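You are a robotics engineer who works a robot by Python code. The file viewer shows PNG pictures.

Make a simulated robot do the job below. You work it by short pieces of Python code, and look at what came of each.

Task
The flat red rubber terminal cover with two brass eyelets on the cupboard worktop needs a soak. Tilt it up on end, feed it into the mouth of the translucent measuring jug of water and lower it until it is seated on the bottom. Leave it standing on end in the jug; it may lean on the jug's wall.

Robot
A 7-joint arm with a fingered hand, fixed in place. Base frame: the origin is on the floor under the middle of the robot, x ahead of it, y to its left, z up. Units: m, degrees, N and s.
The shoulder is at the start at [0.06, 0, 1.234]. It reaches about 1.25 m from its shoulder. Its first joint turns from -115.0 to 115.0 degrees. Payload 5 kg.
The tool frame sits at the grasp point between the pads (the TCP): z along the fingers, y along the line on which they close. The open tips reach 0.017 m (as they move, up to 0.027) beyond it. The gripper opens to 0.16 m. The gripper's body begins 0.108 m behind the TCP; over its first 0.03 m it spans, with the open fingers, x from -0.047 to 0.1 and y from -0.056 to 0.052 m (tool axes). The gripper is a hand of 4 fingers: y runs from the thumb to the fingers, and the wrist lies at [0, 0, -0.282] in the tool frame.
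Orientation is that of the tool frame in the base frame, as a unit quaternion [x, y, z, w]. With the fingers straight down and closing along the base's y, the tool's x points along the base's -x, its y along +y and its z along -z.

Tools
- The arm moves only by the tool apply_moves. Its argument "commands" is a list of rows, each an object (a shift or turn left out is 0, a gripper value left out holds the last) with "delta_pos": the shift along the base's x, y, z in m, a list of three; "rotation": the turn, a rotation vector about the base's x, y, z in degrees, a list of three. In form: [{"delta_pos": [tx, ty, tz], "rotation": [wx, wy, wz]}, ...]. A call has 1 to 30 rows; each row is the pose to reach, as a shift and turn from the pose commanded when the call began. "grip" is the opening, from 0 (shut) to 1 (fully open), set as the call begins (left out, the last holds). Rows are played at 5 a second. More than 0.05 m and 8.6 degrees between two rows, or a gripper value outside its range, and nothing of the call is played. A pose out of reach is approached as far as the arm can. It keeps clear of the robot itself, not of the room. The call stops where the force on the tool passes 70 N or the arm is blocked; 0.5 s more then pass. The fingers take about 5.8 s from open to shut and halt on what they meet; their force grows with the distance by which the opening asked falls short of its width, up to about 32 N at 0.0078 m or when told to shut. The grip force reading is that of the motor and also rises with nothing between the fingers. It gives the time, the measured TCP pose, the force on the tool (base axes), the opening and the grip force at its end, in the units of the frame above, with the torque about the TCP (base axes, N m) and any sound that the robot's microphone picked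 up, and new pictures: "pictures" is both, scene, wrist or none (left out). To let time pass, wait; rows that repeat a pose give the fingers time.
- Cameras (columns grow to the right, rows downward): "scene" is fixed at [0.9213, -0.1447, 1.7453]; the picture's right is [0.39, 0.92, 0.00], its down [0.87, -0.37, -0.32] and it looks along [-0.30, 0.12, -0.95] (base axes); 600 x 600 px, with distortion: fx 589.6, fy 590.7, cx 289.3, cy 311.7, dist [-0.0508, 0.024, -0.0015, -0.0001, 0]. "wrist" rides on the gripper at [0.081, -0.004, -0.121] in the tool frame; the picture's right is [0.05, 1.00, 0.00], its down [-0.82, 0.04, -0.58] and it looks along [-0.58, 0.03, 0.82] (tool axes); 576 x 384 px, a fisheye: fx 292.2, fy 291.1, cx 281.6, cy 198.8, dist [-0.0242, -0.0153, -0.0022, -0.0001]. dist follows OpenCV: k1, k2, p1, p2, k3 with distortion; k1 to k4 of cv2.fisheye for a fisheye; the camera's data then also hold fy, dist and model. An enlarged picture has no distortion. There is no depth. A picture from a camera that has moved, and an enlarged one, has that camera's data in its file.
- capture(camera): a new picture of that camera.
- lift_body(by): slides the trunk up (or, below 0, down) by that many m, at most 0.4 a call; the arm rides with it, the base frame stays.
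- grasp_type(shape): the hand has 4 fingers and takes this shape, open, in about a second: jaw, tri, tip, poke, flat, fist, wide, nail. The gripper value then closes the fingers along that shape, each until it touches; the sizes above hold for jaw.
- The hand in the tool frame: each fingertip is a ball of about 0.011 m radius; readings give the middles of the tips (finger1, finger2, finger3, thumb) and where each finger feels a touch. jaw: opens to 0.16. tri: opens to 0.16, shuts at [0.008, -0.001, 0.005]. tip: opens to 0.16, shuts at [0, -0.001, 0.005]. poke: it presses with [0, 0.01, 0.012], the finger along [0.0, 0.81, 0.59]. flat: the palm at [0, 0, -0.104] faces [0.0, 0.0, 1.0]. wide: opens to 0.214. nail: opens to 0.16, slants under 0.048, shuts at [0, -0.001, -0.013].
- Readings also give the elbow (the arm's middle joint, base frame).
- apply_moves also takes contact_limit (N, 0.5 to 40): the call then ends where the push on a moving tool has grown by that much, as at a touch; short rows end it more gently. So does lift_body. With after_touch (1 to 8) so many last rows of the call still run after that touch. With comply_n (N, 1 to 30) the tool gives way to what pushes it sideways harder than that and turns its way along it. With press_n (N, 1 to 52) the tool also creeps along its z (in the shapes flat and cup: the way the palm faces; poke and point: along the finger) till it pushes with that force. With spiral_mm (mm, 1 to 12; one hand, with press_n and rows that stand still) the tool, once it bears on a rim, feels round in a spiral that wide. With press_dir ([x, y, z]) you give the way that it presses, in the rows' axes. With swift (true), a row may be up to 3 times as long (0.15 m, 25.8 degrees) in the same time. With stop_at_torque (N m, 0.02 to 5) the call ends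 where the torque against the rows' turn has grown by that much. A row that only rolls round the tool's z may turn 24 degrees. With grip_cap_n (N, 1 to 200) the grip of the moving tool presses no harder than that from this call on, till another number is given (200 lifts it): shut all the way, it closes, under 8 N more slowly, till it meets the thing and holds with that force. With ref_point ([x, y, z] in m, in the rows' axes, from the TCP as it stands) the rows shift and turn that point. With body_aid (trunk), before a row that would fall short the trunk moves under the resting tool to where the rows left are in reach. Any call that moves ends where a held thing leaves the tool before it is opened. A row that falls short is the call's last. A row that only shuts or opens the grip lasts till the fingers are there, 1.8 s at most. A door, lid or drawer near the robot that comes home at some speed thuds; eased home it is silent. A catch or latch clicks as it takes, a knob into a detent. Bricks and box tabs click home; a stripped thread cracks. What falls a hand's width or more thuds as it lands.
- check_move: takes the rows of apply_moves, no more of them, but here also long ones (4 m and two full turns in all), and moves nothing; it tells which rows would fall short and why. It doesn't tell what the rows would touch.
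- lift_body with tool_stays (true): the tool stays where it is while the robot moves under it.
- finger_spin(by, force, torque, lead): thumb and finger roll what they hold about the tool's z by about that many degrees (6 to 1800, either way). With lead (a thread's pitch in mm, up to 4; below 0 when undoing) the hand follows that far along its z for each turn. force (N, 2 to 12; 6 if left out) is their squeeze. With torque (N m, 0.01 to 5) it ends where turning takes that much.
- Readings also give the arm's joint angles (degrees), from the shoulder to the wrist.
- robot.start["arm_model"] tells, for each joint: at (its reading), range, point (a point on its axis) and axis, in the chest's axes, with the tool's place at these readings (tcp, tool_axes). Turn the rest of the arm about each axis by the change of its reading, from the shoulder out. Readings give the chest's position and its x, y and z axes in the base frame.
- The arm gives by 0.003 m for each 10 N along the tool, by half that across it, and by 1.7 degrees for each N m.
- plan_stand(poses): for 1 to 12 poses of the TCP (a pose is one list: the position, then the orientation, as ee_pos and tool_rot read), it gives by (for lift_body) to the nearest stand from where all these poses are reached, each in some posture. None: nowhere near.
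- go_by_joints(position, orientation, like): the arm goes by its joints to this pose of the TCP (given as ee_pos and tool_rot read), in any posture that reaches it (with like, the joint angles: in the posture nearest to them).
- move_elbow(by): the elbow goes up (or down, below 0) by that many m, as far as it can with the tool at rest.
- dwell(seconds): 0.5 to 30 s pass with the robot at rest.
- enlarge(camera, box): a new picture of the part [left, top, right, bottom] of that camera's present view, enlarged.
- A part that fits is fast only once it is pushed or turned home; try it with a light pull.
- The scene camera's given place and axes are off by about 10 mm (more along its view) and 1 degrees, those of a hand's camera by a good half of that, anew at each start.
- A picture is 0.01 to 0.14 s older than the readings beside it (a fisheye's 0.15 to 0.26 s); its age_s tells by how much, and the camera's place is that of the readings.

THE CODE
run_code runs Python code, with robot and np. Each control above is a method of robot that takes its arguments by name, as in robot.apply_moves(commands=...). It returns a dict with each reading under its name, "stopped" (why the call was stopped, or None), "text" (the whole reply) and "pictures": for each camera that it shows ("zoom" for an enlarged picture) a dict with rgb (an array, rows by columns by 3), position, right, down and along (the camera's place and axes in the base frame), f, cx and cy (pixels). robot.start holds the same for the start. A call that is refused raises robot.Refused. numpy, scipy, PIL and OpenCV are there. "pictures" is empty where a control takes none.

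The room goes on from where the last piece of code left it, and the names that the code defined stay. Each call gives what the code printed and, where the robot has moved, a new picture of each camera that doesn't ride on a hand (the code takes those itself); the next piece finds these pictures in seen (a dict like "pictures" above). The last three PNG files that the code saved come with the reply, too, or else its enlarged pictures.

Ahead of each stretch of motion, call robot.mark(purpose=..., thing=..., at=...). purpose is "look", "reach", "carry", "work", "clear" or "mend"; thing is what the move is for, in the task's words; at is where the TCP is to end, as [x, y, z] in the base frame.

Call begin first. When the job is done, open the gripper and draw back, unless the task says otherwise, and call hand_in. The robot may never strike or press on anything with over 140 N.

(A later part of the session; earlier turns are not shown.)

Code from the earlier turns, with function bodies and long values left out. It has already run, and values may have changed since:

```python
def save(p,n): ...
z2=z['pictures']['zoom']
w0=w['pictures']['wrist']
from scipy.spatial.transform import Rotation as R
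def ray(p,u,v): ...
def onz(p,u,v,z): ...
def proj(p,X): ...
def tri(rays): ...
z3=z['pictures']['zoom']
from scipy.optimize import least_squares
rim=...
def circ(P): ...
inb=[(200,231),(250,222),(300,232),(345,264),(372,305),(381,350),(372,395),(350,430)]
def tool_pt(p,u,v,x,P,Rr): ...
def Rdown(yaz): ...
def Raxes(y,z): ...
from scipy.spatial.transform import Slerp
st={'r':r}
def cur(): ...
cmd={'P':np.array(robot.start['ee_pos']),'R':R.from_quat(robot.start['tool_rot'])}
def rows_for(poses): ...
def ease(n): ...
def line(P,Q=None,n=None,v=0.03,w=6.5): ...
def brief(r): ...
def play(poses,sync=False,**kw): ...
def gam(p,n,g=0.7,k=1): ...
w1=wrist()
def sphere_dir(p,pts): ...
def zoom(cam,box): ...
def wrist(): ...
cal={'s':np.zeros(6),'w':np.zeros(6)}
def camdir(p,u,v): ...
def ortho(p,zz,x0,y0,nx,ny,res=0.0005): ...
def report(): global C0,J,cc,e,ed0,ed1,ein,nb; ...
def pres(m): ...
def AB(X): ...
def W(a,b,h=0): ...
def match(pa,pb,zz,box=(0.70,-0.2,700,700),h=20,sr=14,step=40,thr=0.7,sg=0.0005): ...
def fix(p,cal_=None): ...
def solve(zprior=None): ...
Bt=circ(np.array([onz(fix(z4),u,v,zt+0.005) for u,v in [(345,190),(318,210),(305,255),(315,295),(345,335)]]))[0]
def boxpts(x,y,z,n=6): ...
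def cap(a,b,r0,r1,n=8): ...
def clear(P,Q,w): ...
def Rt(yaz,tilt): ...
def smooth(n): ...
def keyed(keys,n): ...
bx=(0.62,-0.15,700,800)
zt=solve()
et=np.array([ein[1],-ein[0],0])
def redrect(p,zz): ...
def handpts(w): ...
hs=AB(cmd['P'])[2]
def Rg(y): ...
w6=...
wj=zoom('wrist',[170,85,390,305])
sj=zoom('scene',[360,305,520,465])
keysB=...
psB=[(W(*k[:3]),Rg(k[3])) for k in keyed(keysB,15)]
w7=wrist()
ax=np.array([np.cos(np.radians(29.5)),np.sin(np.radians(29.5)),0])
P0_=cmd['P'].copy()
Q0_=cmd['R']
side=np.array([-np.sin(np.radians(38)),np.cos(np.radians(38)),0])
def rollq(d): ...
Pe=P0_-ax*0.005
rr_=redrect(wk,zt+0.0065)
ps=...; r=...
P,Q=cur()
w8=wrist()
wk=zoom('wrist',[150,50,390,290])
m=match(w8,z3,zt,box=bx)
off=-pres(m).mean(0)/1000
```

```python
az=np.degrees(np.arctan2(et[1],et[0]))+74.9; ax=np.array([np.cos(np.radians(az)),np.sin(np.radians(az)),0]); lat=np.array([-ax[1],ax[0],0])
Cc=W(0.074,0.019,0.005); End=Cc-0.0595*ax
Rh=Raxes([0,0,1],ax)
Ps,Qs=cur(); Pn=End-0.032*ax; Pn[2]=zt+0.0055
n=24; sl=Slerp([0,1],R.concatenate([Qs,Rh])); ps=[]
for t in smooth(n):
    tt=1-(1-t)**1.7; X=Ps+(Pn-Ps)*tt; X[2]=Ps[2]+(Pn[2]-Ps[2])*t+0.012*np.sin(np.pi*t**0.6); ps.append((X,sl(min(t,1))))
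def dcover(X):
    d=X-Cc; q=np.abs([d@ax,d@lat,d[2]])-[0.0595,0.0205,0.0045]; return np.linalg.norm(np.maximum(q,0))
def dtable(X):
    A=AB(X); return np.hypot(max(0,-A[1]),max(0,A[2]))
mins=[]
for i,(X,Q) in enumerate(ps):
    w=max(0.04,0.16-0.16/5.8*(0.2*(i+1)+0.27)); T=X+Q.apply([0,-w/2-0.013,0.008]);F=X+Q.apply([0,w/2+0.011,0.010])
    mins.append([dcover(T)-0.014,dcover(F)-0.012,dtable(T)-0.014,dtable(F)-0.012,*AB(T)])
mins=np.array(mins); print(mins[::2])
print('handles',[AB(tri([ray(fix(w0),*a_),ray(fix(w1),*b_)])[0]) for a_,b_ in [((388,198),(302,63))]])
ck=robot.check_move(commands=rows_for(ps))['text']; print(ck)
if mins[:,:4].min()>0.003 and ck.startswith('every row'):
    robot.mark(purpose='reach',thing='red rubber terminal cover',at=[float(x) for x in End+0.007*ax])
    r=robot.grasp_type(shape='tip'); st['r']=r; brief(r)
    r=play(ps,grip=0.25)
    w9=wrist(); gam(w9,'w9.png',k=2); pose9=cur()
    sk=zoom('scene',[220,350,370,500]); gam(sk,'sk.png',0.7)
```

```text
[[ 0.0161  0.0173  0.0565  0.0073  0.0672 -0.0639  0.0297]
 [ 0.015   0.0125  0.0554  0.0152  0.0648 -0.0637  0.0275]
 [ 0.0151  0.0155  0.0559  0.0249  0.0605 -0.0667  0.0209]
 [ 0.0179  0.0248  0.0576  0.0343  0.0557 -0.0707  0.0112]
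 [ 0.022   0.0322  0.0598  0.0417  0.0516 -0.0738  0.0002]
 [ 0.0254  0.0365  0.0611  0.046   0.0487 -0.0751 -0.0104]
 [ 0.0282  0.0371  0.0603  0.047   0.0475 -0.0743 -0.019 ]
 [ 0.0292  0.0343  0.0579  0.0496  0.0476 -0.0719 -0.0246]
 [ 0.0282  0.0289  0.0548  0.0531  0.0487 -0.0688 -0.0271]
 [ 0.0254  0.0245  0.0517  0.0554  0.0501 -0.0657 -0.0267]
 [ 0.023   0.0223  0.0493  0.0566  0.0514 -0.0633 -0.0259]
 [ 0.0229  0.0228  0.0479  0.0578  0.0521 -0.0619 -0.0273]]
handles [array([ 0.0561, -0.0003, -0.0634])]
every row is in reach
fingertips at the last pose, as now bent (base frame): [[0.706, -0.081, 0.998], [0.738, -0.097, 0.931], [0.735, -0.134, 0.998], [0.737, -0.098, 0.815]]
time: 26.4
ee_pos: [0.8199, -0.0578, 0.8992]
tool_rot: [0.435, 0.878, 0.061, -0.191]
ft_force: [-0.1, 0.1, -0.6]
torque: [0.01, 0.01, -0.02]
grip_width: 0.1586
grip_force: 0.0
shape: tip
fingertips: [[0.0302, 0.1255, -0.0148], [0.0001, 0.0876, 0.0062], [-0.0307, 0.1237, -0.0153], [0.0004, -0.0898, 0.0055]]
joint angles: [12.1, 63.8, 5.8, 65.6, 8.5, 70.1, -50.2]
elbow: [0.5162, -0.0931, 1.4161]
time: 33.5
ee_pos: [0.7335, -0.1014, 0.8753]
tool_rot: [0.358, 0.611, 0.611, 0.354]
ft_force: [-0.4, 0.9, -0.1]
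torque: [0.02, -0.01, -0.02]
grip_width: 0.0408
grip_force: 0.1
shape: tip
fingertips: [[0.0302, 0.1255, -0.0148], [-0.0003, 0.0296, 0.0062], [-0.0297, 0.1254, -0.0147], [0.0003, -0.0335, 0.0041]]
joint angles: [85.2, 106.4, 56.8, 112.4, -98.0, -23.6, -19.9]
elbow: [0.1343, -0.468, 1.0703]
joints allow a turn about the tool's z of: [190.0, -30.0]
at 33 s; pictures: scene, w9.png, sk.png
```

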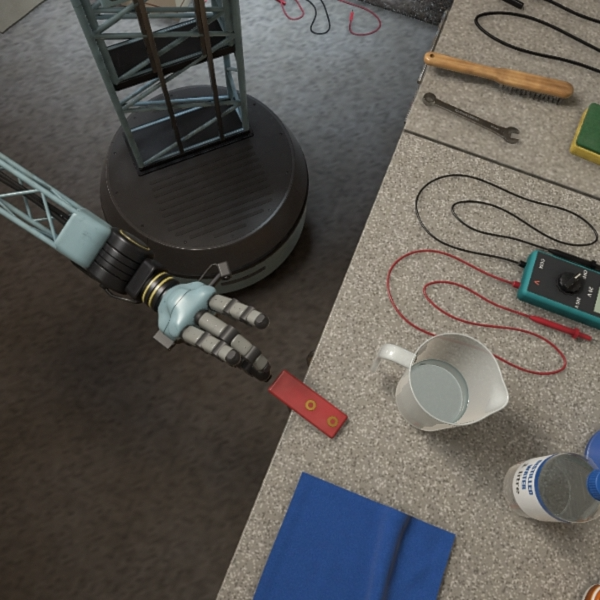

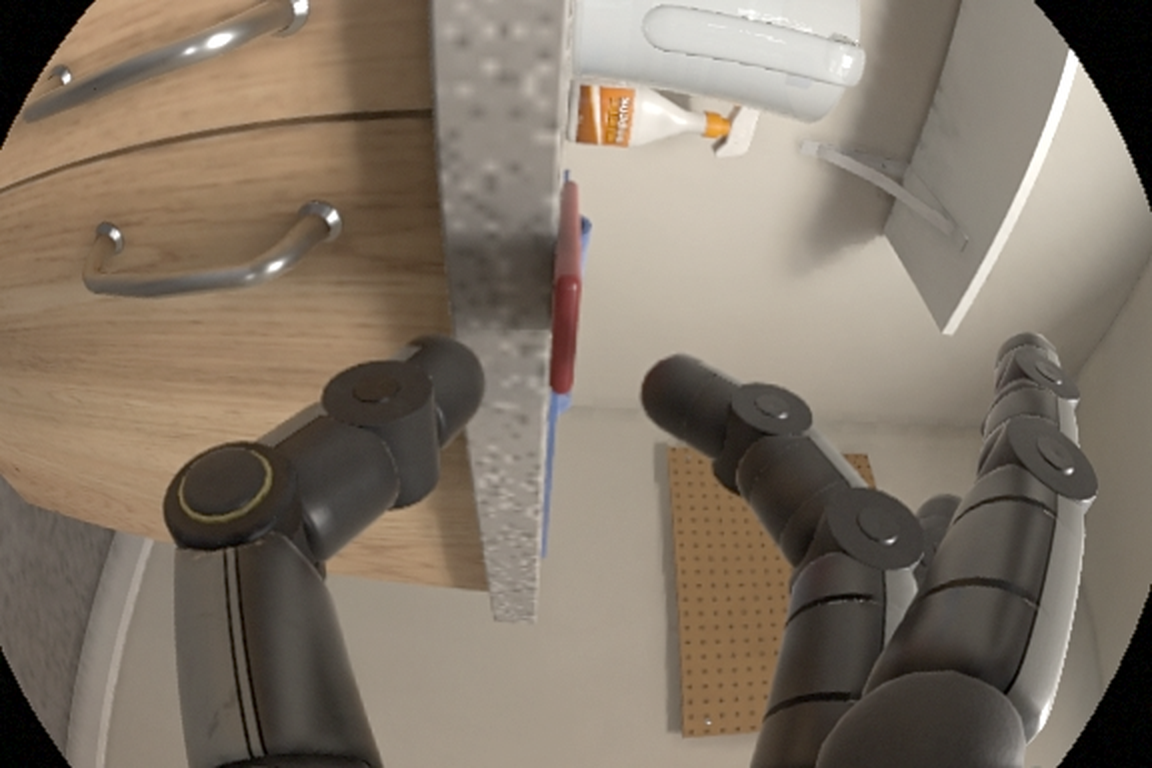

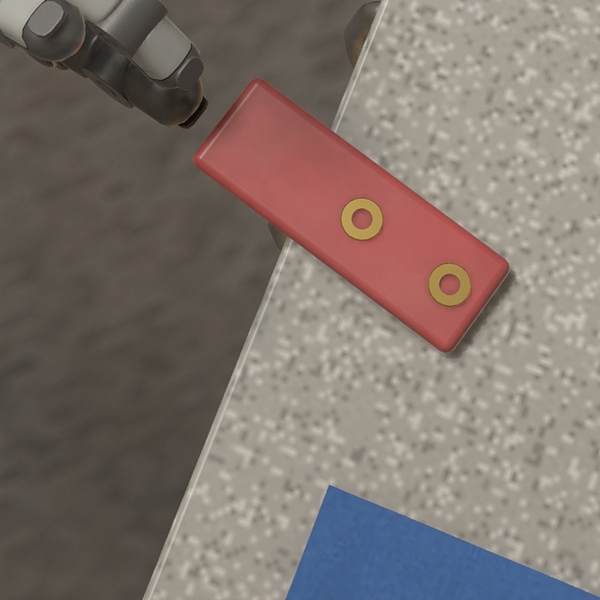

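```python
P,Q=pose9; tp=np.array(r['fingertips'])
print(redrect(sk,zt+0.0065))
T=P+Q.apply(tp[3]); print('thumb pred',proj(fix(sk),T),'finger pred',proj(fix(sk),P+Q.apply(tp[1])))
sl_=zoom('scene',[240,350,300,410]); gam(sl_,'sl.png',0.5); print('zoomed',proj(fix(sl_),P+Q.apply(tp[[3,1]])))
wl=zoom('wrist',[220,80,360,220]); gam(wl,'wl.png',0.8)
print('pred end corners',proj(fix(wl),np.array([End+s_*0.0205*lat+[0,0,dz] for s_ in(1,-1) for dz in(-0.004,0.004)])))
print('pred tips',proj(fix(w9),P+Q.apply(tp))*2)
for n_,(u,v,x) in dict(tD=(378,390,0.015),tP=(225,485,0.019),fD=(772,405,0.013),fP=(878,524,0.015)).items(): print(n_,tool_pt(fix(w9),u/2,v/2,x,P,Q))
wm=zoom('wrist',[270,0,450,100]); gam(wm,'wm.png',1.3)
print('cmd-P',cmd['P']-P,(Q*Rh.inv()).as_rotvec(degrees=True))
```

```text
((76.26284790039062, 18.475666046142578), (121.06263732910156, 46.2562255859375), 74.60983276367188)
thumb pred [[168.3027  92.4139]] finger pred [[165.6687  62.2674]]
zoomed [[219.7593 232.1519]
 [213.1429 156.4261]]
pred end corners [[224.6543 255.0101]
 [280.2935 258.2942]
 [213.6614 487.9137]
 [262.0393 490.5043]]
pred tips [[1030.6116  370.8939]
 [ 679.2477  397.4155]
 [ 947.0246  524.9185]
 [ 436.3679  386.5778]]
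tD [ 0.015  -0.041  -0.0194]
tP [ 0.019  -0.0599 -0.0556]
fD [ 0.013   0.0463 -0.0139]
fP [ 0.015   0.057  -0.0533]
cmd-P [-0.0009  0.0003 -0.0018] [ 0.1628  0.2802 -0.1299]
at 33 s; pictures: sl.png, wl.png, wm.png
```

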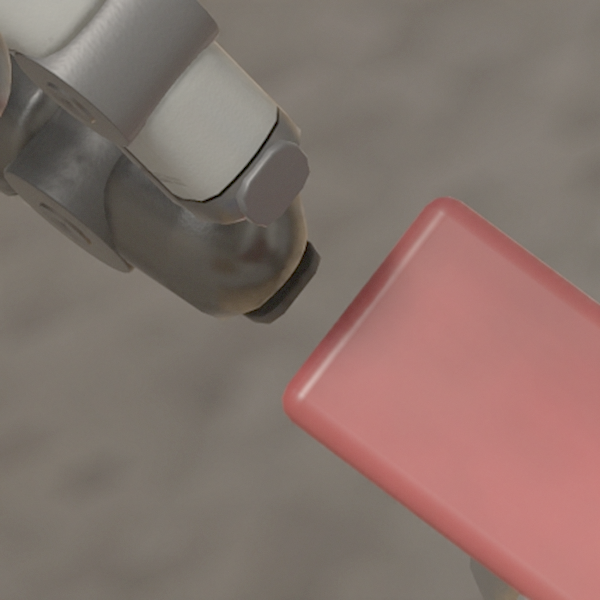

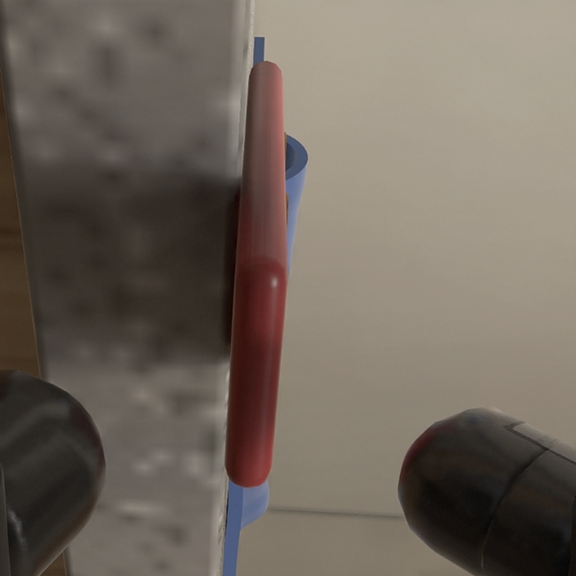

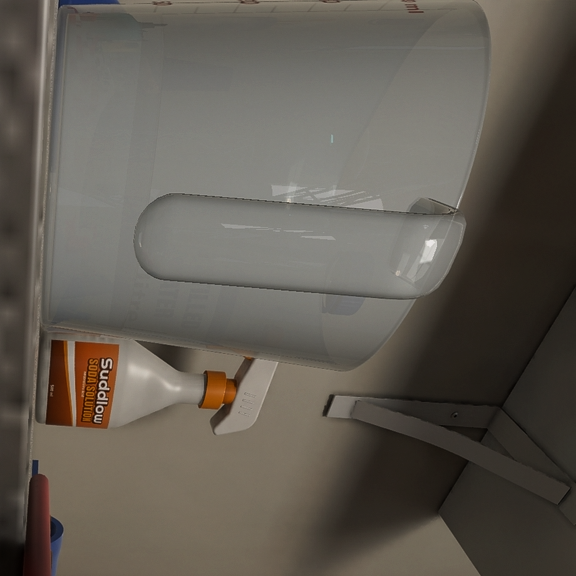

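```python
d_,a_=sphere_dir(fix(sl_),[(301,200),(307,228),(303,258),(283,288),(255,310),(222,317),(190,303)]); o=fix(sl_)['position']; Tt=o+d_*(T[2]-0.0016-o[2])/d_[2]
print('thumb true-read',Tt-T,'r',np.linalg.norm(Tt-o)*np.sin(a_))
Em=(onz(fix(sl_),442,191,zt+0.005)+onz(fix(sl_),278,404,zt+0.005))/2; print('end',Em,End,'rel to thumb',(Em-Tt)@ax,(Em-Tt)@lat)
e1_,e2_=onz(fix(sk),361.5,219,zt+0.009),onz(fix(sk),449.5,284.5,zt+0.009); print('az',np.degrees(np.arctan2(*(e2_-e1_)[[1,0]])),az,AB(Em))
# jug rim from this side view
for h in (0.148,0.153,0.158):
    th=np.radians(np.arange(0,360,5)); ring=np.c_[J[0]+0.0577*np.cos(th),J[1]+0.0577*np.sin(th),np.full(len(th),zt+h)]-(Tt-T)
    uv=proj(fix(wm),ring); print(h,uv[uv[:,0].argmax()],uv[uv[:,1].argmax()])
fw=(Em-Tt)@ax+0.009; lt=(Em-Tt)@lat
if 0.03<fw<0.04 and abs(lt)<0.005:
    r=play(line(cmd['P']+fw*ax+lt*lat+[0,0,0.0005],n=7),grip=0.13)
    P,Q=cur(); print(cmd['P']-P)
    sm=zoom('scene',[255,358,315,418]); gam(sm,'sm.png',0.6)
    wn=zoom('wrist',[210,120,350,260]); gam(wn,'wn.png',0.7)
```

```text
thumb true-read [ 0.0003  0.001  -0.0016] r 0.01246742392729133
end [ 0.7607 -0.085   0.873 ] [ 0.7604 -0.0852  0.873 ] rel to thumb 0.026895895753095873 -0.0003717342766111151
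az 29.794406246714885 29.675320975870235 [ 0.0585 -0.0381  0.005 ]
0.148 [495.6185  57.9995] [348.6935 367.3965]
0.153 [510.4349  59.2147] [359.2424 368.1224]
0.158 [525.2332  60.4285] [369.7821 368.8477]
time: 35.2
ee_pos: [0.7637, -0.0839, 0.8741]
tool_rot: [0.354, 0.612, 0.611, 0.357]
ft_force: [-0.1, 0.3, -1.2]
torque: [0.02, -0.01, -0.01]
grip_width: 0.0197
grip_force: 0.0
shape: tip
fingertips: [[0.0301, 0.1227, -0.0127], [0.0002, 0.0204, 0.0063], [-0.0304, 0.1237, -0.0152], [-0.0001, -0.0244, 0.0038]]
joint angles: [82.0, 108.7, 59.5, 109.7, -95.9, -22.0, -22.3]
elbow: [0.1634, -0.4553, 1.052]
joints allow a turn about the tool's z of: [190.0, -10.0]
[ 0.0003  0.0003 -0.0001]
at 35 s; pictures: scene, sm.png, wn.png
```

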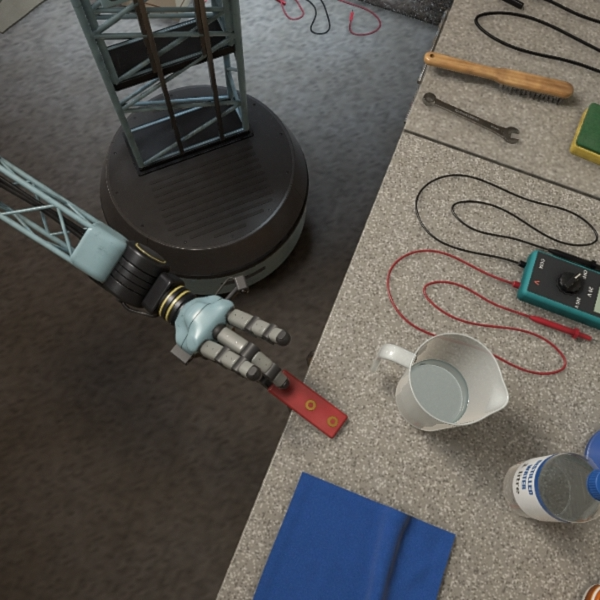

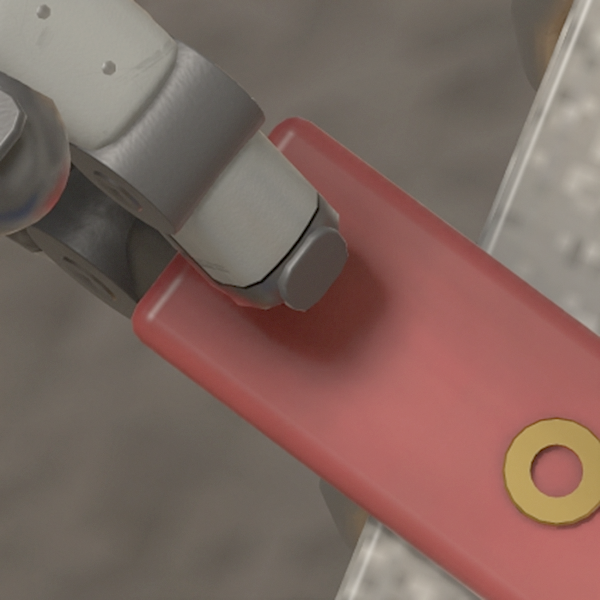

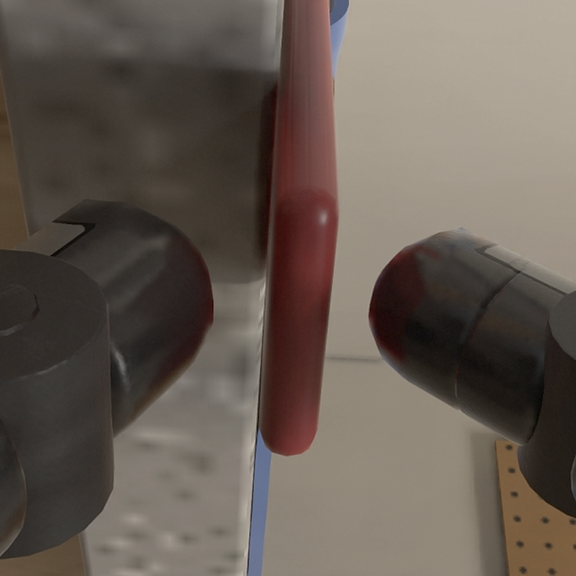

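```python
Qp=R.from_rotvec(-np.radians(3)*lat)*Rh; print(Qp.apply([0,0,1]))
r=play(line(cmd['P']+[0,0,0.0005]+0.001*ax,Qp,n=4)+[(cmd['P']+[0,0,0.0005]+0.001*ax,Qp)],grip=0.0,grip_cap_n=12)
sm=zoom('scene',[240,335,360,455]); gam(sm,'sm.png',0.7)
w10=wrist(); gam(w10,'w10.png',k=2)
```

```text
[0.8677 0.4944 0.0523]
time: 36.7
ee_pos: [0.7642, -0.0835, 0.8749]
tool_rot: [0.345, 0.595, 0.627, 0.366]
ft_force: [0.2, 0.7, 0.3]
torque: [0.0, -0.01, 0.02]
grip_width: 0.0037
grip_force: 11.7
shape: tip
fingertips: [[0.0299, 0.1103, -0.003], [0.0002, 0.0126, 0.0062], [-0.0298, 0.1151, -0.0069], [0.0005, -0.0143, 0.004]]
touch: [-, [-0.0002, 0.0039, 0.0056], -, [-0.0004, -0.0043, 0.0028]]
joint angles: [81.1, 108.9, 58.4, 108.2, -99.7, -26.2, -18.8]
elbow: [0.1671, -0.4499, 1.0497]
joints allow a turn about the tool's z of: [190.0, 0.0]
at 37 s; pictures: scene, sm.png, w10.png
```

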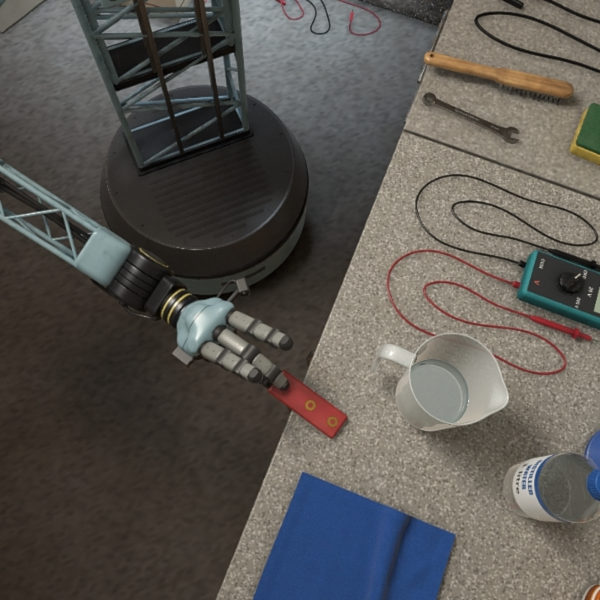

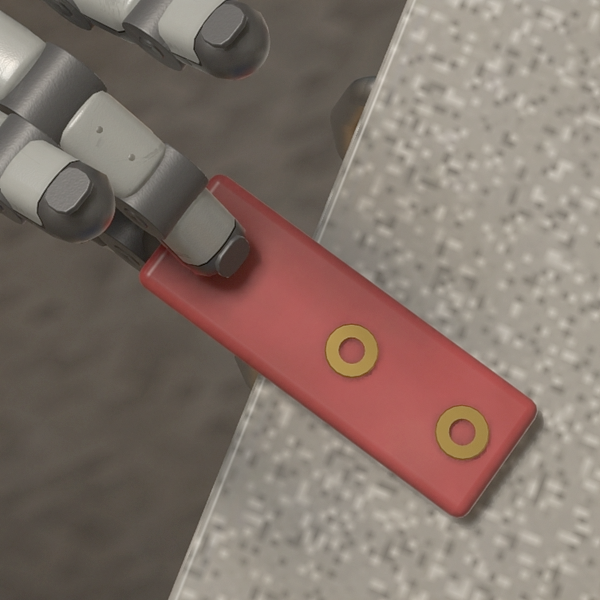

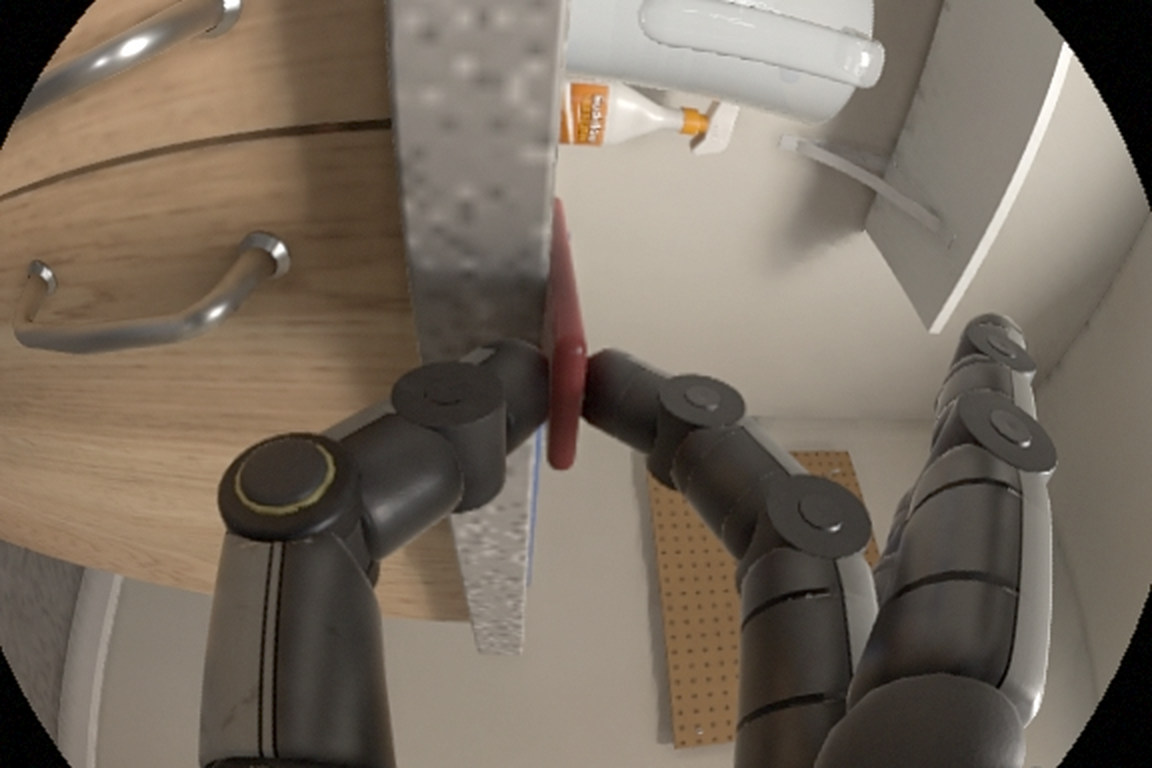

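```python
P,Q=cur(); f10=fix(w10)
for n_,(u,v,x,u2,v2) in dict(tD=(446,392,0.014,392,398),tP=(287,489,0.016,220,497),fD=(702,401,0.012,745,410),fP=(820,516,0.013,871,526)).items():
    a_=tool_pt(f10,u/2,v/2,x,P,Q); b_=tool_pt(f10,u2/2,v2/2,x,P,Q); print(n_,a_,np.linalg.norm(a_-b_))
print('thumb mid outer',[tool_pt(f10,u/2,v/2,0.003,P,Q) for u,v in[(390,402),(330,434)]])
print('finger mid outer',[tool_pt(f10,u/2,v/2,0.003,P,Q) for u,v in[(748,420),(806,472)]])
# knuckle widths from the scene picture
print('finger DIP width',np.linalg.norm(onz(fix(sm),170,152,zt+0.05)-onz(fix(sm),118,216,zt+0.05)))
rimall=rim+[(500,195),(520,240),(535,285),(552,325),(553,360),(540,382),(500,402),(450,426)]
RP=np.array([onz(fix(z2),u,v,zt+0.146) for u,v in rimall]); Jr=circ(RP[:len(rim)])[0]; print(Jr,J)
dd=RP[:,:2]-Jr[:2]; print(np.c_[np.degrees(np.arctan2(dd[:,1],dd[:,0])),np.linalg.norm(dd,axis=1)][8:])
print('inner floor',[circ(np.array([onz(fix(z2),u,v,zt+h) for u,v in inb]))[0] for h in (0.002,0.004,0.008)])
def Rp(azd,pitch):  # pitch 0 = level along azd, 90 = straight down
    a_=np.array([np.cos(np.radians(azd)),np.sin(np.radians(azd)),0]); return R.from_rotvec(np.radians(pitch)*np.array([-a_[1],a_[0],0]))*Raxes([0,0,1],a_)
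a0=AB(cmd['P']); print(a0)
keys=[[0,*a0,az,-3],[0.18,a0[0]+0.001,a0[1]+0.004,0.05,az,15],[0.45,0.06,0.02,0.15,az+2,52],[0.72,0.04,0.08,0.268,az+6,78],[0.87,0.018,0.135,0.292,38,87],[1,0.0,0.182,0.288,39,90]]
K=keyed(keys,30); ps=[(W(*k[:3]),Rp(k[3],k[4])) for k in K]
for (X,Qq),k in zip(ps,K):
    tip=X+Qq.apply([0,-0.012,0.113]); print(k,AB(tip),round(np.linalg.norm(tip[:2]-J[:2]),3),{n:v[0] for n,v in clear(X,Qq,0.008).items() if n in('jug','handle','bottle')})
print(robot.check_move(commands=rows_for(ps))['text'])
```

```text
tD [ 0.014  -0.0266 -0.0184] 0.011437301646724143
tP [ 0.016  -0.0491 -0.0524] 0.012954725903009272
fD [ 0.012   0.0288 -0.0138] 0.009920121908803963
fP [ 0.013   0.0451 -0.0498] 0.010745351222446029
thumb mid outer [array([ 0.003 , -0.0426, -0.0083]), array([ 0.003 , -0.0537, -0.0217])]
finger mid outer [array([ 0.003 ,  0.0436, -0.0079]), array([ 0.003 ,  0.0533, -0.0265])]
finger DIP width 0.023661949202475843
[0.8747 0.114  0.0582] [0.8757 0.1115 0.0481]
[[ 108.2141    0.058 ]
 [-100.129     0.0578]
 [ -82.0821    0.0581]
 [ -62.8885    0.0585]
 [ -46.3362    0.0587]
 [ -29.8568    0.0584]
 [ -14.9946    0.058 ]
 [  93.6707    0.0589]
 [  77.4678    0.0587]
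 [  62.3929    0.0612]
 [  51.0582    0.0678]
 [  41.5788    0.0709]
 [  34.2593    0.0699]
 [  22.1177    0.0629]
 [   4.2966    0.0588]]
inner floor [array([0.8746, 0.1155, 0.0493]), array([0.8747, 0.1149, 0.0492]), array([0.8749, 0.1137, 0.049 ])]
[ 0.0601 -0.0338  0.0065]
[ 0.0602 -0.0338  0.0071 29.6753 -2.7215] [0.0897 0.0757 0.0005] 0.139 {'jug': 0.153, 'handle': 0.109, 'bottle': 0.33}
[ 0.0603 -0.0338  0.009  29.6753 -1.901 ] [0.0898 0.0756 0.0007] 0.139 {'jug': 0.151, 'handle': 0.107, 'bottle': 0.33}
[ 0.0604 -0.0337  0.0121 29.6753 -0.5489] [0.0899 0.0755 0.0011] 0.139 {'jug': 0.148, 'handle': 0.105, 'bottle': 0.33}
[ 0.0606 -0.0335  0.0165 29.6753  1.3374] [0.0899 0.0753 0.0018] 0.139 {'jug': 0.144, 'handle': 0.101, 'bottle': 0.33}
[ 0.0607 -0.033   0.0222 29.6753  3.7685] [0.0899 0.0751 0.0028] 0.14 {'jug': 0.139, 'handle': 0.096, 'bottle': 0.329}
[ 0.0609 -0.0323  0.0295 29.6753  6.7592] [0.0898 0.0747 0.0043] 0.14 {'jug': 0.133, 'handle': 0.091, 'bottle': 0.322}
[ 0.0611 -0.0313  0.0383 29.6753 10.3244] [0.0895 0.074  0.0062] 0.14 {'jug': 0.125, 'handle': 0.084, 'bottle': 0.314}
[ 0.0611 -0.03    0.0487 29.6753 14.4761] [0.0889 0.0728 0.0088] 0.141 {'jug': 0.116, 'handle': 0.078, 'bottle': 0.305}
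[ 0.0611 -0.0272  0.061  29.7314 19.4217] [0.0877 0.0718 0.0121] 0.141 {'jug': 0.106, 'handle': 0.071, 'bottle': 0.293}
[ 0.061  -0.0213  0.0756 29.9288 25.3606] [0.0859 0.0725 0.0164] 0.139 {'jug': 0.093, 'handle': 0.063, 'bottle': 0.276}
[ 0.0609 -0.0126  0.0923 30.2553 32.0198] [0.0833 0.074  0.0222] 0.136 {'jug': 0.08, 'handle': 0.059, 'bottle': 0.256}
[ 0.0607 -0.0021  0.1106 30.6833 39.0098] [0.0802 0.0757 0.0302] 0.133 {'jug': 0.069, 'handle': 0.062, 'bottle': 0.234}
[ 0.0604  0.0092  0.1301 31.1732 45.8515] [0.0768 0.0774 0.0406] 0.13 {'jug': 0.064, 'handle': 0.069, 'bottle': 0.211}
[ 0.06    0.02    0.15   31.6761 52.0084] [0.0736 0.0786 0.0536] 0.127 {'jug': 0.066, 'handle': 0.062, 'bottle': 0.19}
[ 0.0587  0.03    0.1723 32.2494 57.5537] [0.0697 0.0793 0.0705] 0.124 {'jug': 0.075, 'handle': 0.061, 'bottle': 0.173}
[ 0.0559  0.04    0.1972 32.9514 62.8473] [0.0642 0.08   0.0912] 0.121 {'jug': 0.081, 'handle': 0.068, 'bottle': 0.157}
[ 0.0519  0.0503  0.2221 33.728  67.7734] [0.058  0.0814 0.1129] 0.116 {'jug': 0.086, 'handle': 0.078, 'bottle': 0.145}
[ 0.0473  0.0613  0.2443 34.5249 72.2312] [0.0514 0.084  0.133 ] 0.111 {'jug': 0.094, 'handle': 0.091, 'bottle': 0.135}
[ 0.0425  0.0732  0.2615 35.2911 76.1414] [0.0451 0.0884 0.1489] 0.104 {'jug': 0.103, 'handle': 0.104, 'bottle': 0.125}
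[ 0.0376  0.0863  0.2727 36.005  79.5012] [0.039  0.095  0.1594] 0.095 {'jug': 0.108, 'handle': 0.112, 'bottle': 0.115}
[ 0.0315  0.1018  0.2821 36.7435 82.5224] [0.0319 0.1045 0.1685] 0.084 {'jug': 0.113, 'handle': 0.121, 'bottle': 0.104}
[ 0.025   0.1176  0.2889 37.4102 84.9902] [0.0247 0.1155 0.1753] 0.071 {'jug': 0.118, 'handle': 0.127, 'bottle': 0.09}
[ 0.0191  0.1321  0.2919 37.9147 86.7214] [0.0185 0.1266 0.1784] 0.058 {'jug': 0.119, 'handle': 0.13, 'bottle': 0.079}
[ 0.0143  0.1445  0.292  38.2568 87.8362] [0.0134 0.1368 0.1786] 0.047 {'jug': 0.119, 'handle': 0.13, 'bottle': 0.068}
[ 0.0101  0.1553  0.2917 38.5254 88.7055] [0.0091 0.1459 0.1784] 0.037 {'jug': 0.119, 'handle': 0.131, 'bottle': 0.06}
[ 0.0066  0.1645  0.291  38.7238 89.318 ] [0.0055 0.1539 0.1779] 0.029 {'jug': 0.119, 'handle': 0.131, 'bottle': 0.053}
[ 0.0038  0.1719  0.2901 38.8589 89.6962] [0.0026 0.1606 0.177 ] 0.022 {'jug': 0.118, 'handle': 0.131, 'bottle': 0.048}
[ 0.0017  0.1774  0.2891 38.9424 89.8948] [0.0005 0.1657 0.176 ] 0.016 {'jug': 0.117, 'handle': 0.131, 'bottle': 0.044}
[ 0.0004  0.1808  0.2883 38.9864 89.9787] [-0.0008  0.1689  0.1753] 0.013 {'jug': 0.116, 'handle': 0.131, 'bottle': 0.041}
[ 0.     0.182  0.288 39.    90.   ] [-0.0012  0.1701  0.175 ] 0.012 {'jug': 0.116, 'handle': 0.131, 'bottle': 0.041}
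every row is in reach
fingertips at the last pose, as now bent (base frame): [[0.943, 0.205, 1.159], [0.885, 0.12, 1.15], [0.984, 0.161, 1.163], [0.865, 0.103, 1.152]]
at 37 s; pictures: scene
```

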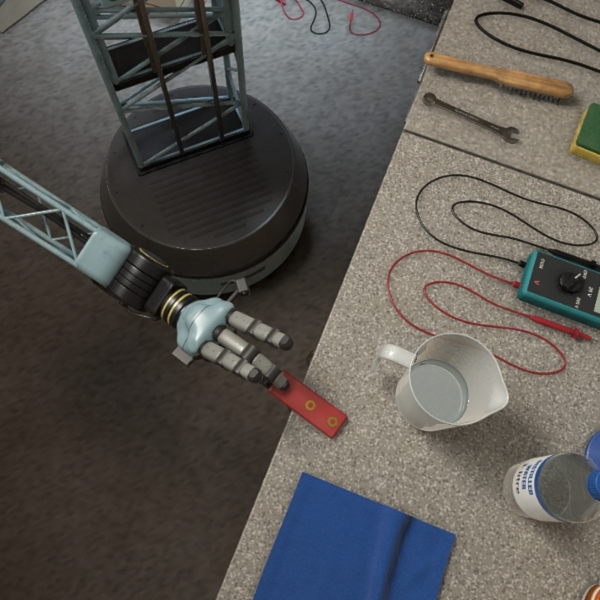

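```python
keys=[[0,*a0,az,-3],[0.18,a0[0]+0.001,a0[1]+0.006,0.056,az,13],[0.45,0.06,0.02,0.155,az+4,50],[0.72,0.04,0.08,0.268,az+11,75],[0.87,0.018,0.132,0.292,45,82],[1,-0.002,0.18,0.28,48,85]]
K=keyed(keys,30); ps=[(W(*k[:3]),Rp(k[3],k[4])) for k in K]
ck=robot.check_move(commands=rows_for(ps))['text']; print(ck)
if ck.startswith('every row'):
    robot.mark(purpose='carry',thing='red rubber terminal cover',at=[0.878,0.117,float(zt+0.117)])
    r=play(ps)
    w11=wrist(); gam(w11,'w11.png',k=2); pose11=cur(); print(cmd['P']-pose11[0])
    sn=zoom('scene',[380,310,600,530]); gam(sn,'sn.png',0.7)
```

```text
every row is in reach
fingertips at the last pose, as now bent (base frame): [[0.924, 0.214, 1.161], [0.882, 0.121, 1.143], [0.972, 0.177, 1.165], [0.864, 0.102, 1.143]]
time: 43.3
ee_pos: [0.8736, 0.1121, 1.1488]
tool_rot: [0.357, 0.933, 0.041, 0.017]
ft_force: [-0.3, -0.2, -0.6]
torque: [-0.01, 0.01, 0.02]
grip_width: 0.0036
grip_force: 12.6
shape: tip
fingertips: [[0.0298, 0.0945, 0.004], [0.0002, 0.0126, 0.0062], [-0.0297, 0.099, 0.0034], [0.0005, -0.0143, 0.004]]
touch: [-, [0.0001, 0.0041, 0.0047], -, [-0.0009, -0.0043, 0.0052]]
joint angles: [6.8, 43.5, 23.5, 72.5, -14.4, 62.8, -31.9]
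elbow: [0.4311, -0.0266, 1.567]
joints allow a turn about the tool's z of: [240.0, -160.0]
[-0.0007 -0.0005 -0.0008]
at 43 s; pictures: scene, w11.png, sn.png
```

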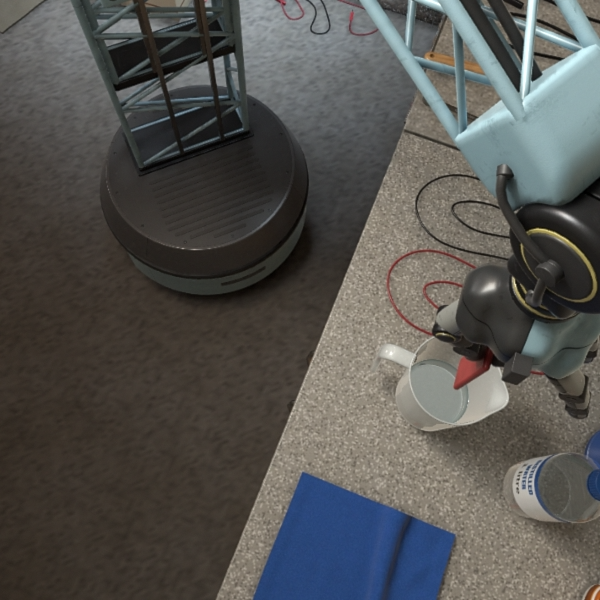

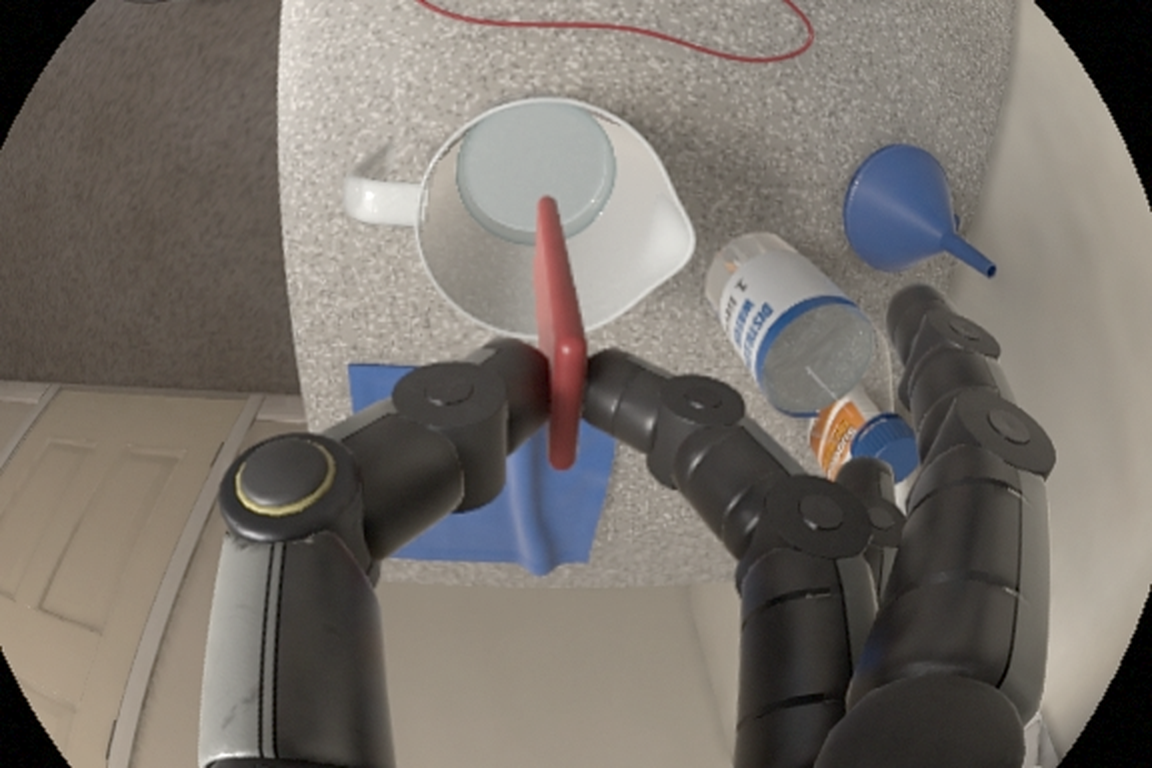

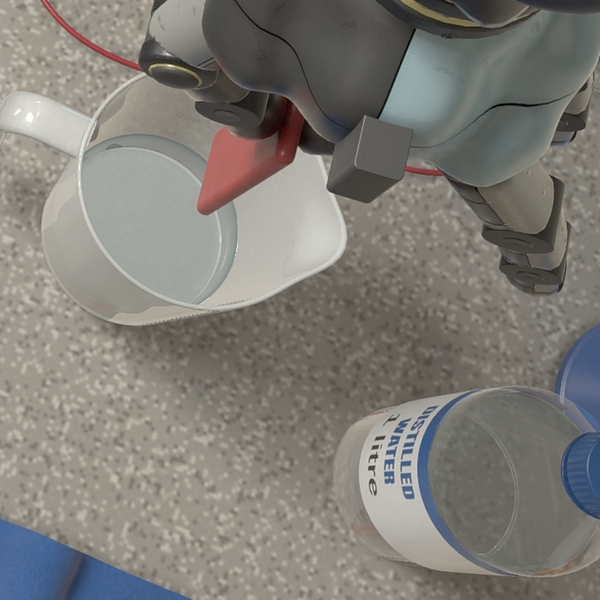

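```python
wo=zoom('wrist',[195,30,360,195]); gam(wo,'wo.png',1.4)
wp=zoom('wrist',[340,105,480,245]); gam(wp,'wp.png',1)
so=zoom('scene',[435,335,505,405]); gam(so,'so.png',0.7)
m=match(w11,z3,zt,box=bx,thr=0.6); print(len(m),pres(m).mean(0),pres(m).std(0))
```

```text
17 [1.0325 1.9731] [0.366  0.3664]
at 43 s; pictures: wo.png, wp.png, so.png
```

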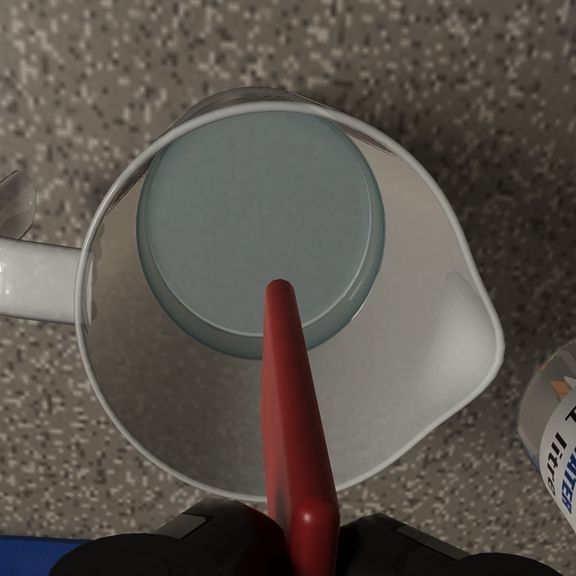

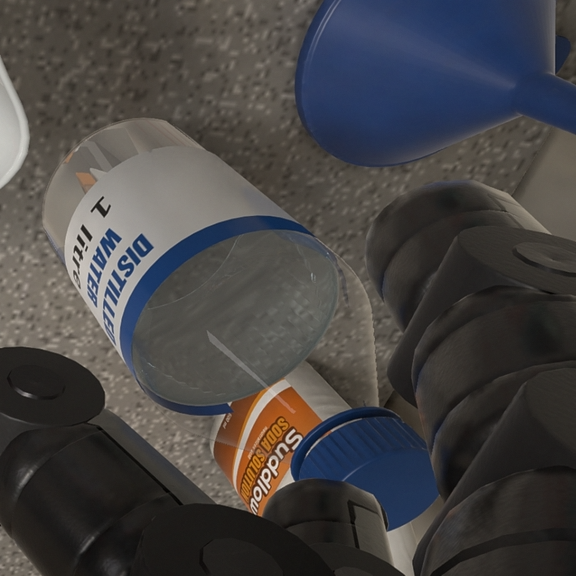

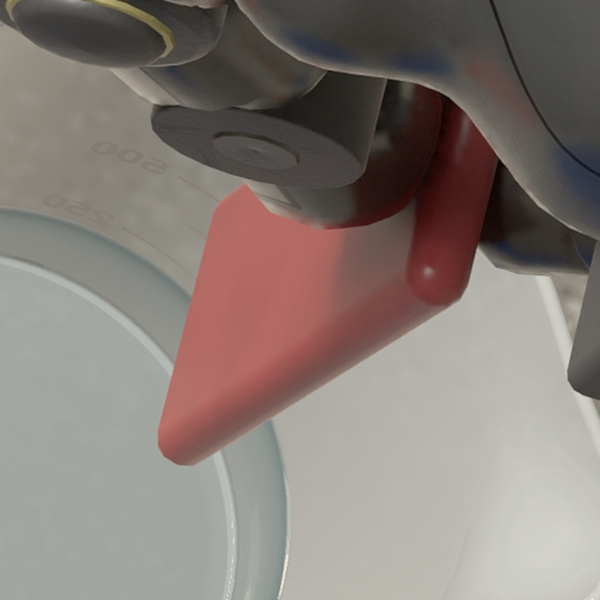

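```python
P,Q=pose11
rimw=[(80,300),(88,245),(112,195),(150,152),(210,115),(280,104),(345,117),(400,150),(84,360),(105,410),(145,455),(200,485),(250,497)]
for h in (0.143,0.146,0.15): print(h,circ(np.array([onz(fix(wo),u,v,zt+h) for u,v in rimw])),circ(np.array([onz(fix(z2),u,v,zt+h) for u,v in rim]))[0])
flw=[(150,220),(160,270),(195,315),(250,334),(320,315),(358,272),(371,220),(360,170)]
for h in (0.0,0.004,0.008): print('floor',h,circ(np.array([onz(fix(wo),u,v,zt+h) for u,v in flw]))[0])
offs=np.array([-0.001,-0.002,0])
hx,hz=0.0205-0.0036,0.0595-0.0036
obs=[(wo,280,292,[hx,0,hz],0),(wo,313,524,[hx,0,-hz],0),(w11,562/2-.25,456/2-.25,[-hx,0,-hz],0),(so,184,440,[-hx,0,hz],1),(so,438,275,[-hx,0,-hz],1)]
def rs(x):
    o_=[]
    for p,u,v,c_,sc in obs:
        X=P+Q.apply(x[:3]+R.from_rotvec(x[3:]).apply(c_))+sc*offs; o,d=ray(fix(p),u,v); o_.append(np.cross(X-o,d))
    return np.concatenate(o_)*1000
rr=least_squares(rs,[0,-0.004,0.054,0,0,0]); print(rr.x[:3],np.degrees(rr.x[3:]),np.abs(rr.fun).max())
cx_=rr.x.copy(); bot=cx_[:3]+R.from_rotvec(cx_[3:]).apply([0,0,0.0595]); top=cx_[:3]-R.from_rotvec(cx_[3:]).apply([0,0,0.0595]); print(top,bot,P+Q.apply(top),P+Q.apply(bot))
# bottle: circle tangent to the silhouette rays
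def rb(x):
    o_=[]
    for p,u,v in [(wp,205,150),(wp,280,208),(wp,70,282),(wp,115,355),(sn,400,403),(sn,460,392),(sn,400,565),(sn,470,574)]:
        o,d=ray(fix(p),u,v); n_=np.array([-d[1],d[0]])/np.hypot(d[0],d[1]); o_.append(abs((x[:2]-o[:2])@n_)-x[2])
    return o_
b_=least_squares(rb,Bt); print(b_.x,b_.fun); Bt=b_.x
```

```text
0.143 (array([0.8757, 0.1152, 0.0586]), np.float64(0.0008507309242078778)) [0.8745 0.1151 0.0585]
0.146 (array([0.8748, 0.1157, 0.0579]), np.float64(0.0008405753574117006)) [0.8747 0.114  0.0582]
0.15 (array([0.8736, 0.1164, 0.057 ]), np.float64(0.0008270346014407418)) [0.875  0.1126 0.0579]
floor 0.0 [0.8788 0.1139 0.0484]
floor 0.004 [0.878  0.1144 0.0479]
floor 0.008 [0.8772 0.1148 0.0474]
[ 0.0012 -0.0033  0.0565] [ 4.1713  0.9719 -2.7558] 1.5591505928558709
[ 0.0003  0.0011 -0.0028] [ 0.0021 -0.0076  0.1158] [0.8739 0.1129 1.1517] [0.874  0.1153 1.0328]
[1.0533 0.19   0.0421] [-0.0005  0.0006 -0.0003  0.0004 -0.0003  0.0002 -0.0008  0.0007]
at 43 s; pictures: none, as the robot has not moved
```

```python
Jc=np.array([0.875,0.115,0]); yz=51.0
yd=np.array([np.cos(np.radians(yz)),np.sin(np.radians(yz)),0]); xd=np.array([-yd[1],yd[0],0])
def JP(dy,h,dx=-0.003): X=Jc+dy*yd+dx*xd; X[2]=zt+h; return X
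Qi=Rp(yz,88.5); Pt=JP(0.007,0.134); sl=Slerp([0,1],R.concatenate([cmd['R'],Qi])); ps=[]
for t in smooth(14):
    tt=min(1,t*1.6); X=cmd['P']+(Pt-cmd['P'])*tt; X[2]=cmd['P'][2]+(Pt[2]-cmd['P'][2])*(1-(1-t)**1.25); ps.append((X,sl(tt)))
r=play(ps)
w12=wrist(); gam(w12,'w12.png',0.9,k=2); pose12=cur(); print(cmd['P']-pose12[0])
sp=zoom('scene',[385,315,545,475]); gam(sp,'sp.png',0.7)
```

```text
time: 46.5
ee_pos: [0.8825, 0.1208, 1.0014]
tool_rot: [0.334, 0.942, 0.011, 0.007]
ft_force: [-0.6, 0.1, -0.2]
torque: [0.01, -0.01, 0.0]
grip_width: 0.0036
grip_force: 11.9
shape: tip
fingertips: [[0.0298, 0.0945, 0.004], [0.0002, 0.0126, 0.0062], [-0.0297, 0.099, 0.0034], [0.0005, -0.0143, 0.004]]
touch: [-, [0.0005, 0.0038, 0.0046], -, [0.0, -0.0045, 0.0052]]
joint angles: [3.7, 53.7, 21.1, 72.2, -19.5, 56.3, -31.1]
elbow: [0.4842, -0.0144, 1.4933]
joints allow a turn about the tool's z of: [240.0, -160.0]
[-0.0008 -0.0022  0.0006]
at 46 s; pictures: scene, w12.png, sp.png
```

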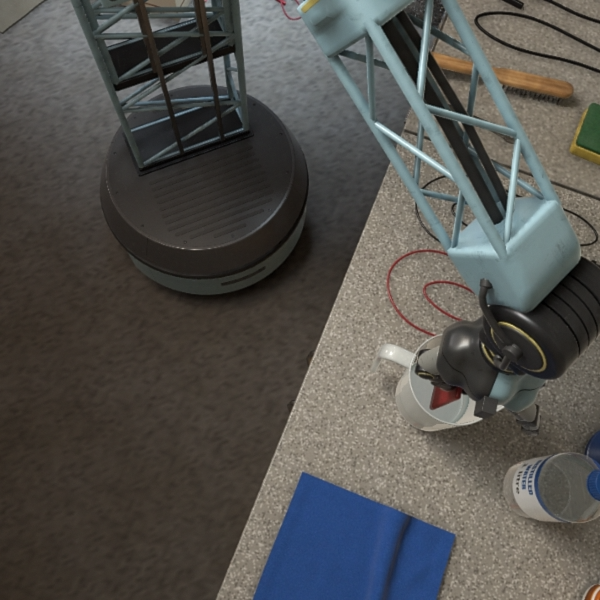

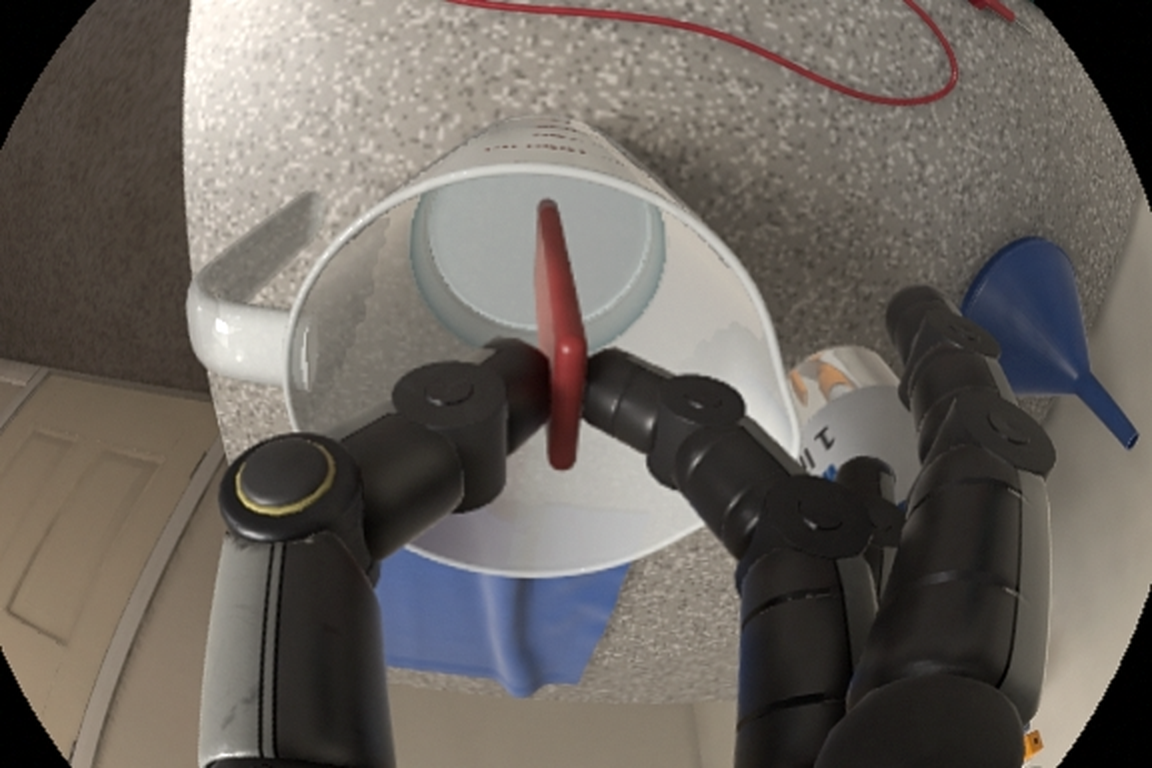

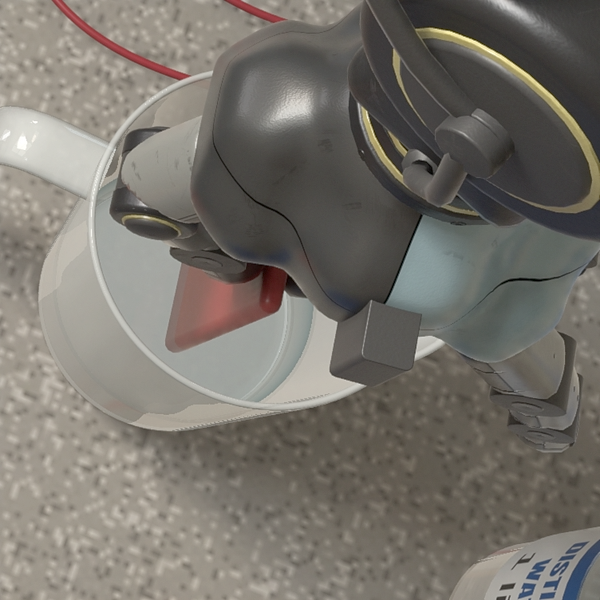

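```python
P,Q=pose12; f=fix(w12)
rp=[(295,420),(286,370),(296,305),(335,243),(400,197),(470,175),(540,168),(620,182),(690,218)]
sp_=[(745,275),(775,350),(792,410),(797,440)]
for h in (0.144,0.146,0.148):
    c_=circ(np.array([onz(f,u/2-.25,v/2-.25,zt+h) for u,v in rp]+[onz(f,u/2-.25,v/2-.25,zt+h) for u,v in[(420,552),(530,574),(640,555)]])); print(h,c_,Q.inv().apply(np.r_[c_[0][:2],zt+h]-P))
print([Q.inv().apply(onz(f,u/2,v/2,zt+0.146)-P) for u,v in rp[:2]+sp_])
for x in (0.004,0.008):
    print('thumb',[tool_pt(f,u/2,v/2,x,P,Q) for u,v in[(390,402),(330,434)]],'finger',[tool_pt(f,u/2,v/2,x,P,Q) for u,v in[(748,420),(806,472)]])
```

```text
0.144 (array([0.8747, 0.1138, 0.0592]), np.float64(0.00045251116347675563)) [ 0.0016 -0.0101 -0.0109]
0.146 (array([0.8735, 0.1148, 0.0581]), np.float64(0.0004440606973472455)) [ 0.0032 -0.01   -0.0129]
0.148 (array([0.8723, 0.1158, 0.0569]), np.float64(0.0004356102312485996)) [ 0.0047 -0.0099 -0.0149]
[array([ 0.0001, -0.0675, -0.0143]), array([ 0.0149, -0.0666, -0.0144]), array([ 0.0425,  0.0327, -0.012 ]), array([ 0.0254,  0.0438, -0.0116]), array([ 0.0091,  0.053 , -0.0113]), array([-0.0003,  0.0574, -0.0111])]
thumb [array([ 0.004 , -0.0431, -0.0098]), array([ 0.004 , -0.0541, -0.0231])] finger [array([ 0.004 ,  0.0432, -0.0094]), array([ 0.004 ,  0.0529, -0.028 ])]
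thumb [array([ 0.008 , -0.0412, -0.0151]), array([ 0.008 , -0.0517, -0.0278])] finger [array([ 0.008 ,  0.0407, -0.0148]), array([ 0.008 ,  0.05  , -0.0325])]
at 46 s; pictures: none, as the robot has not moved
```

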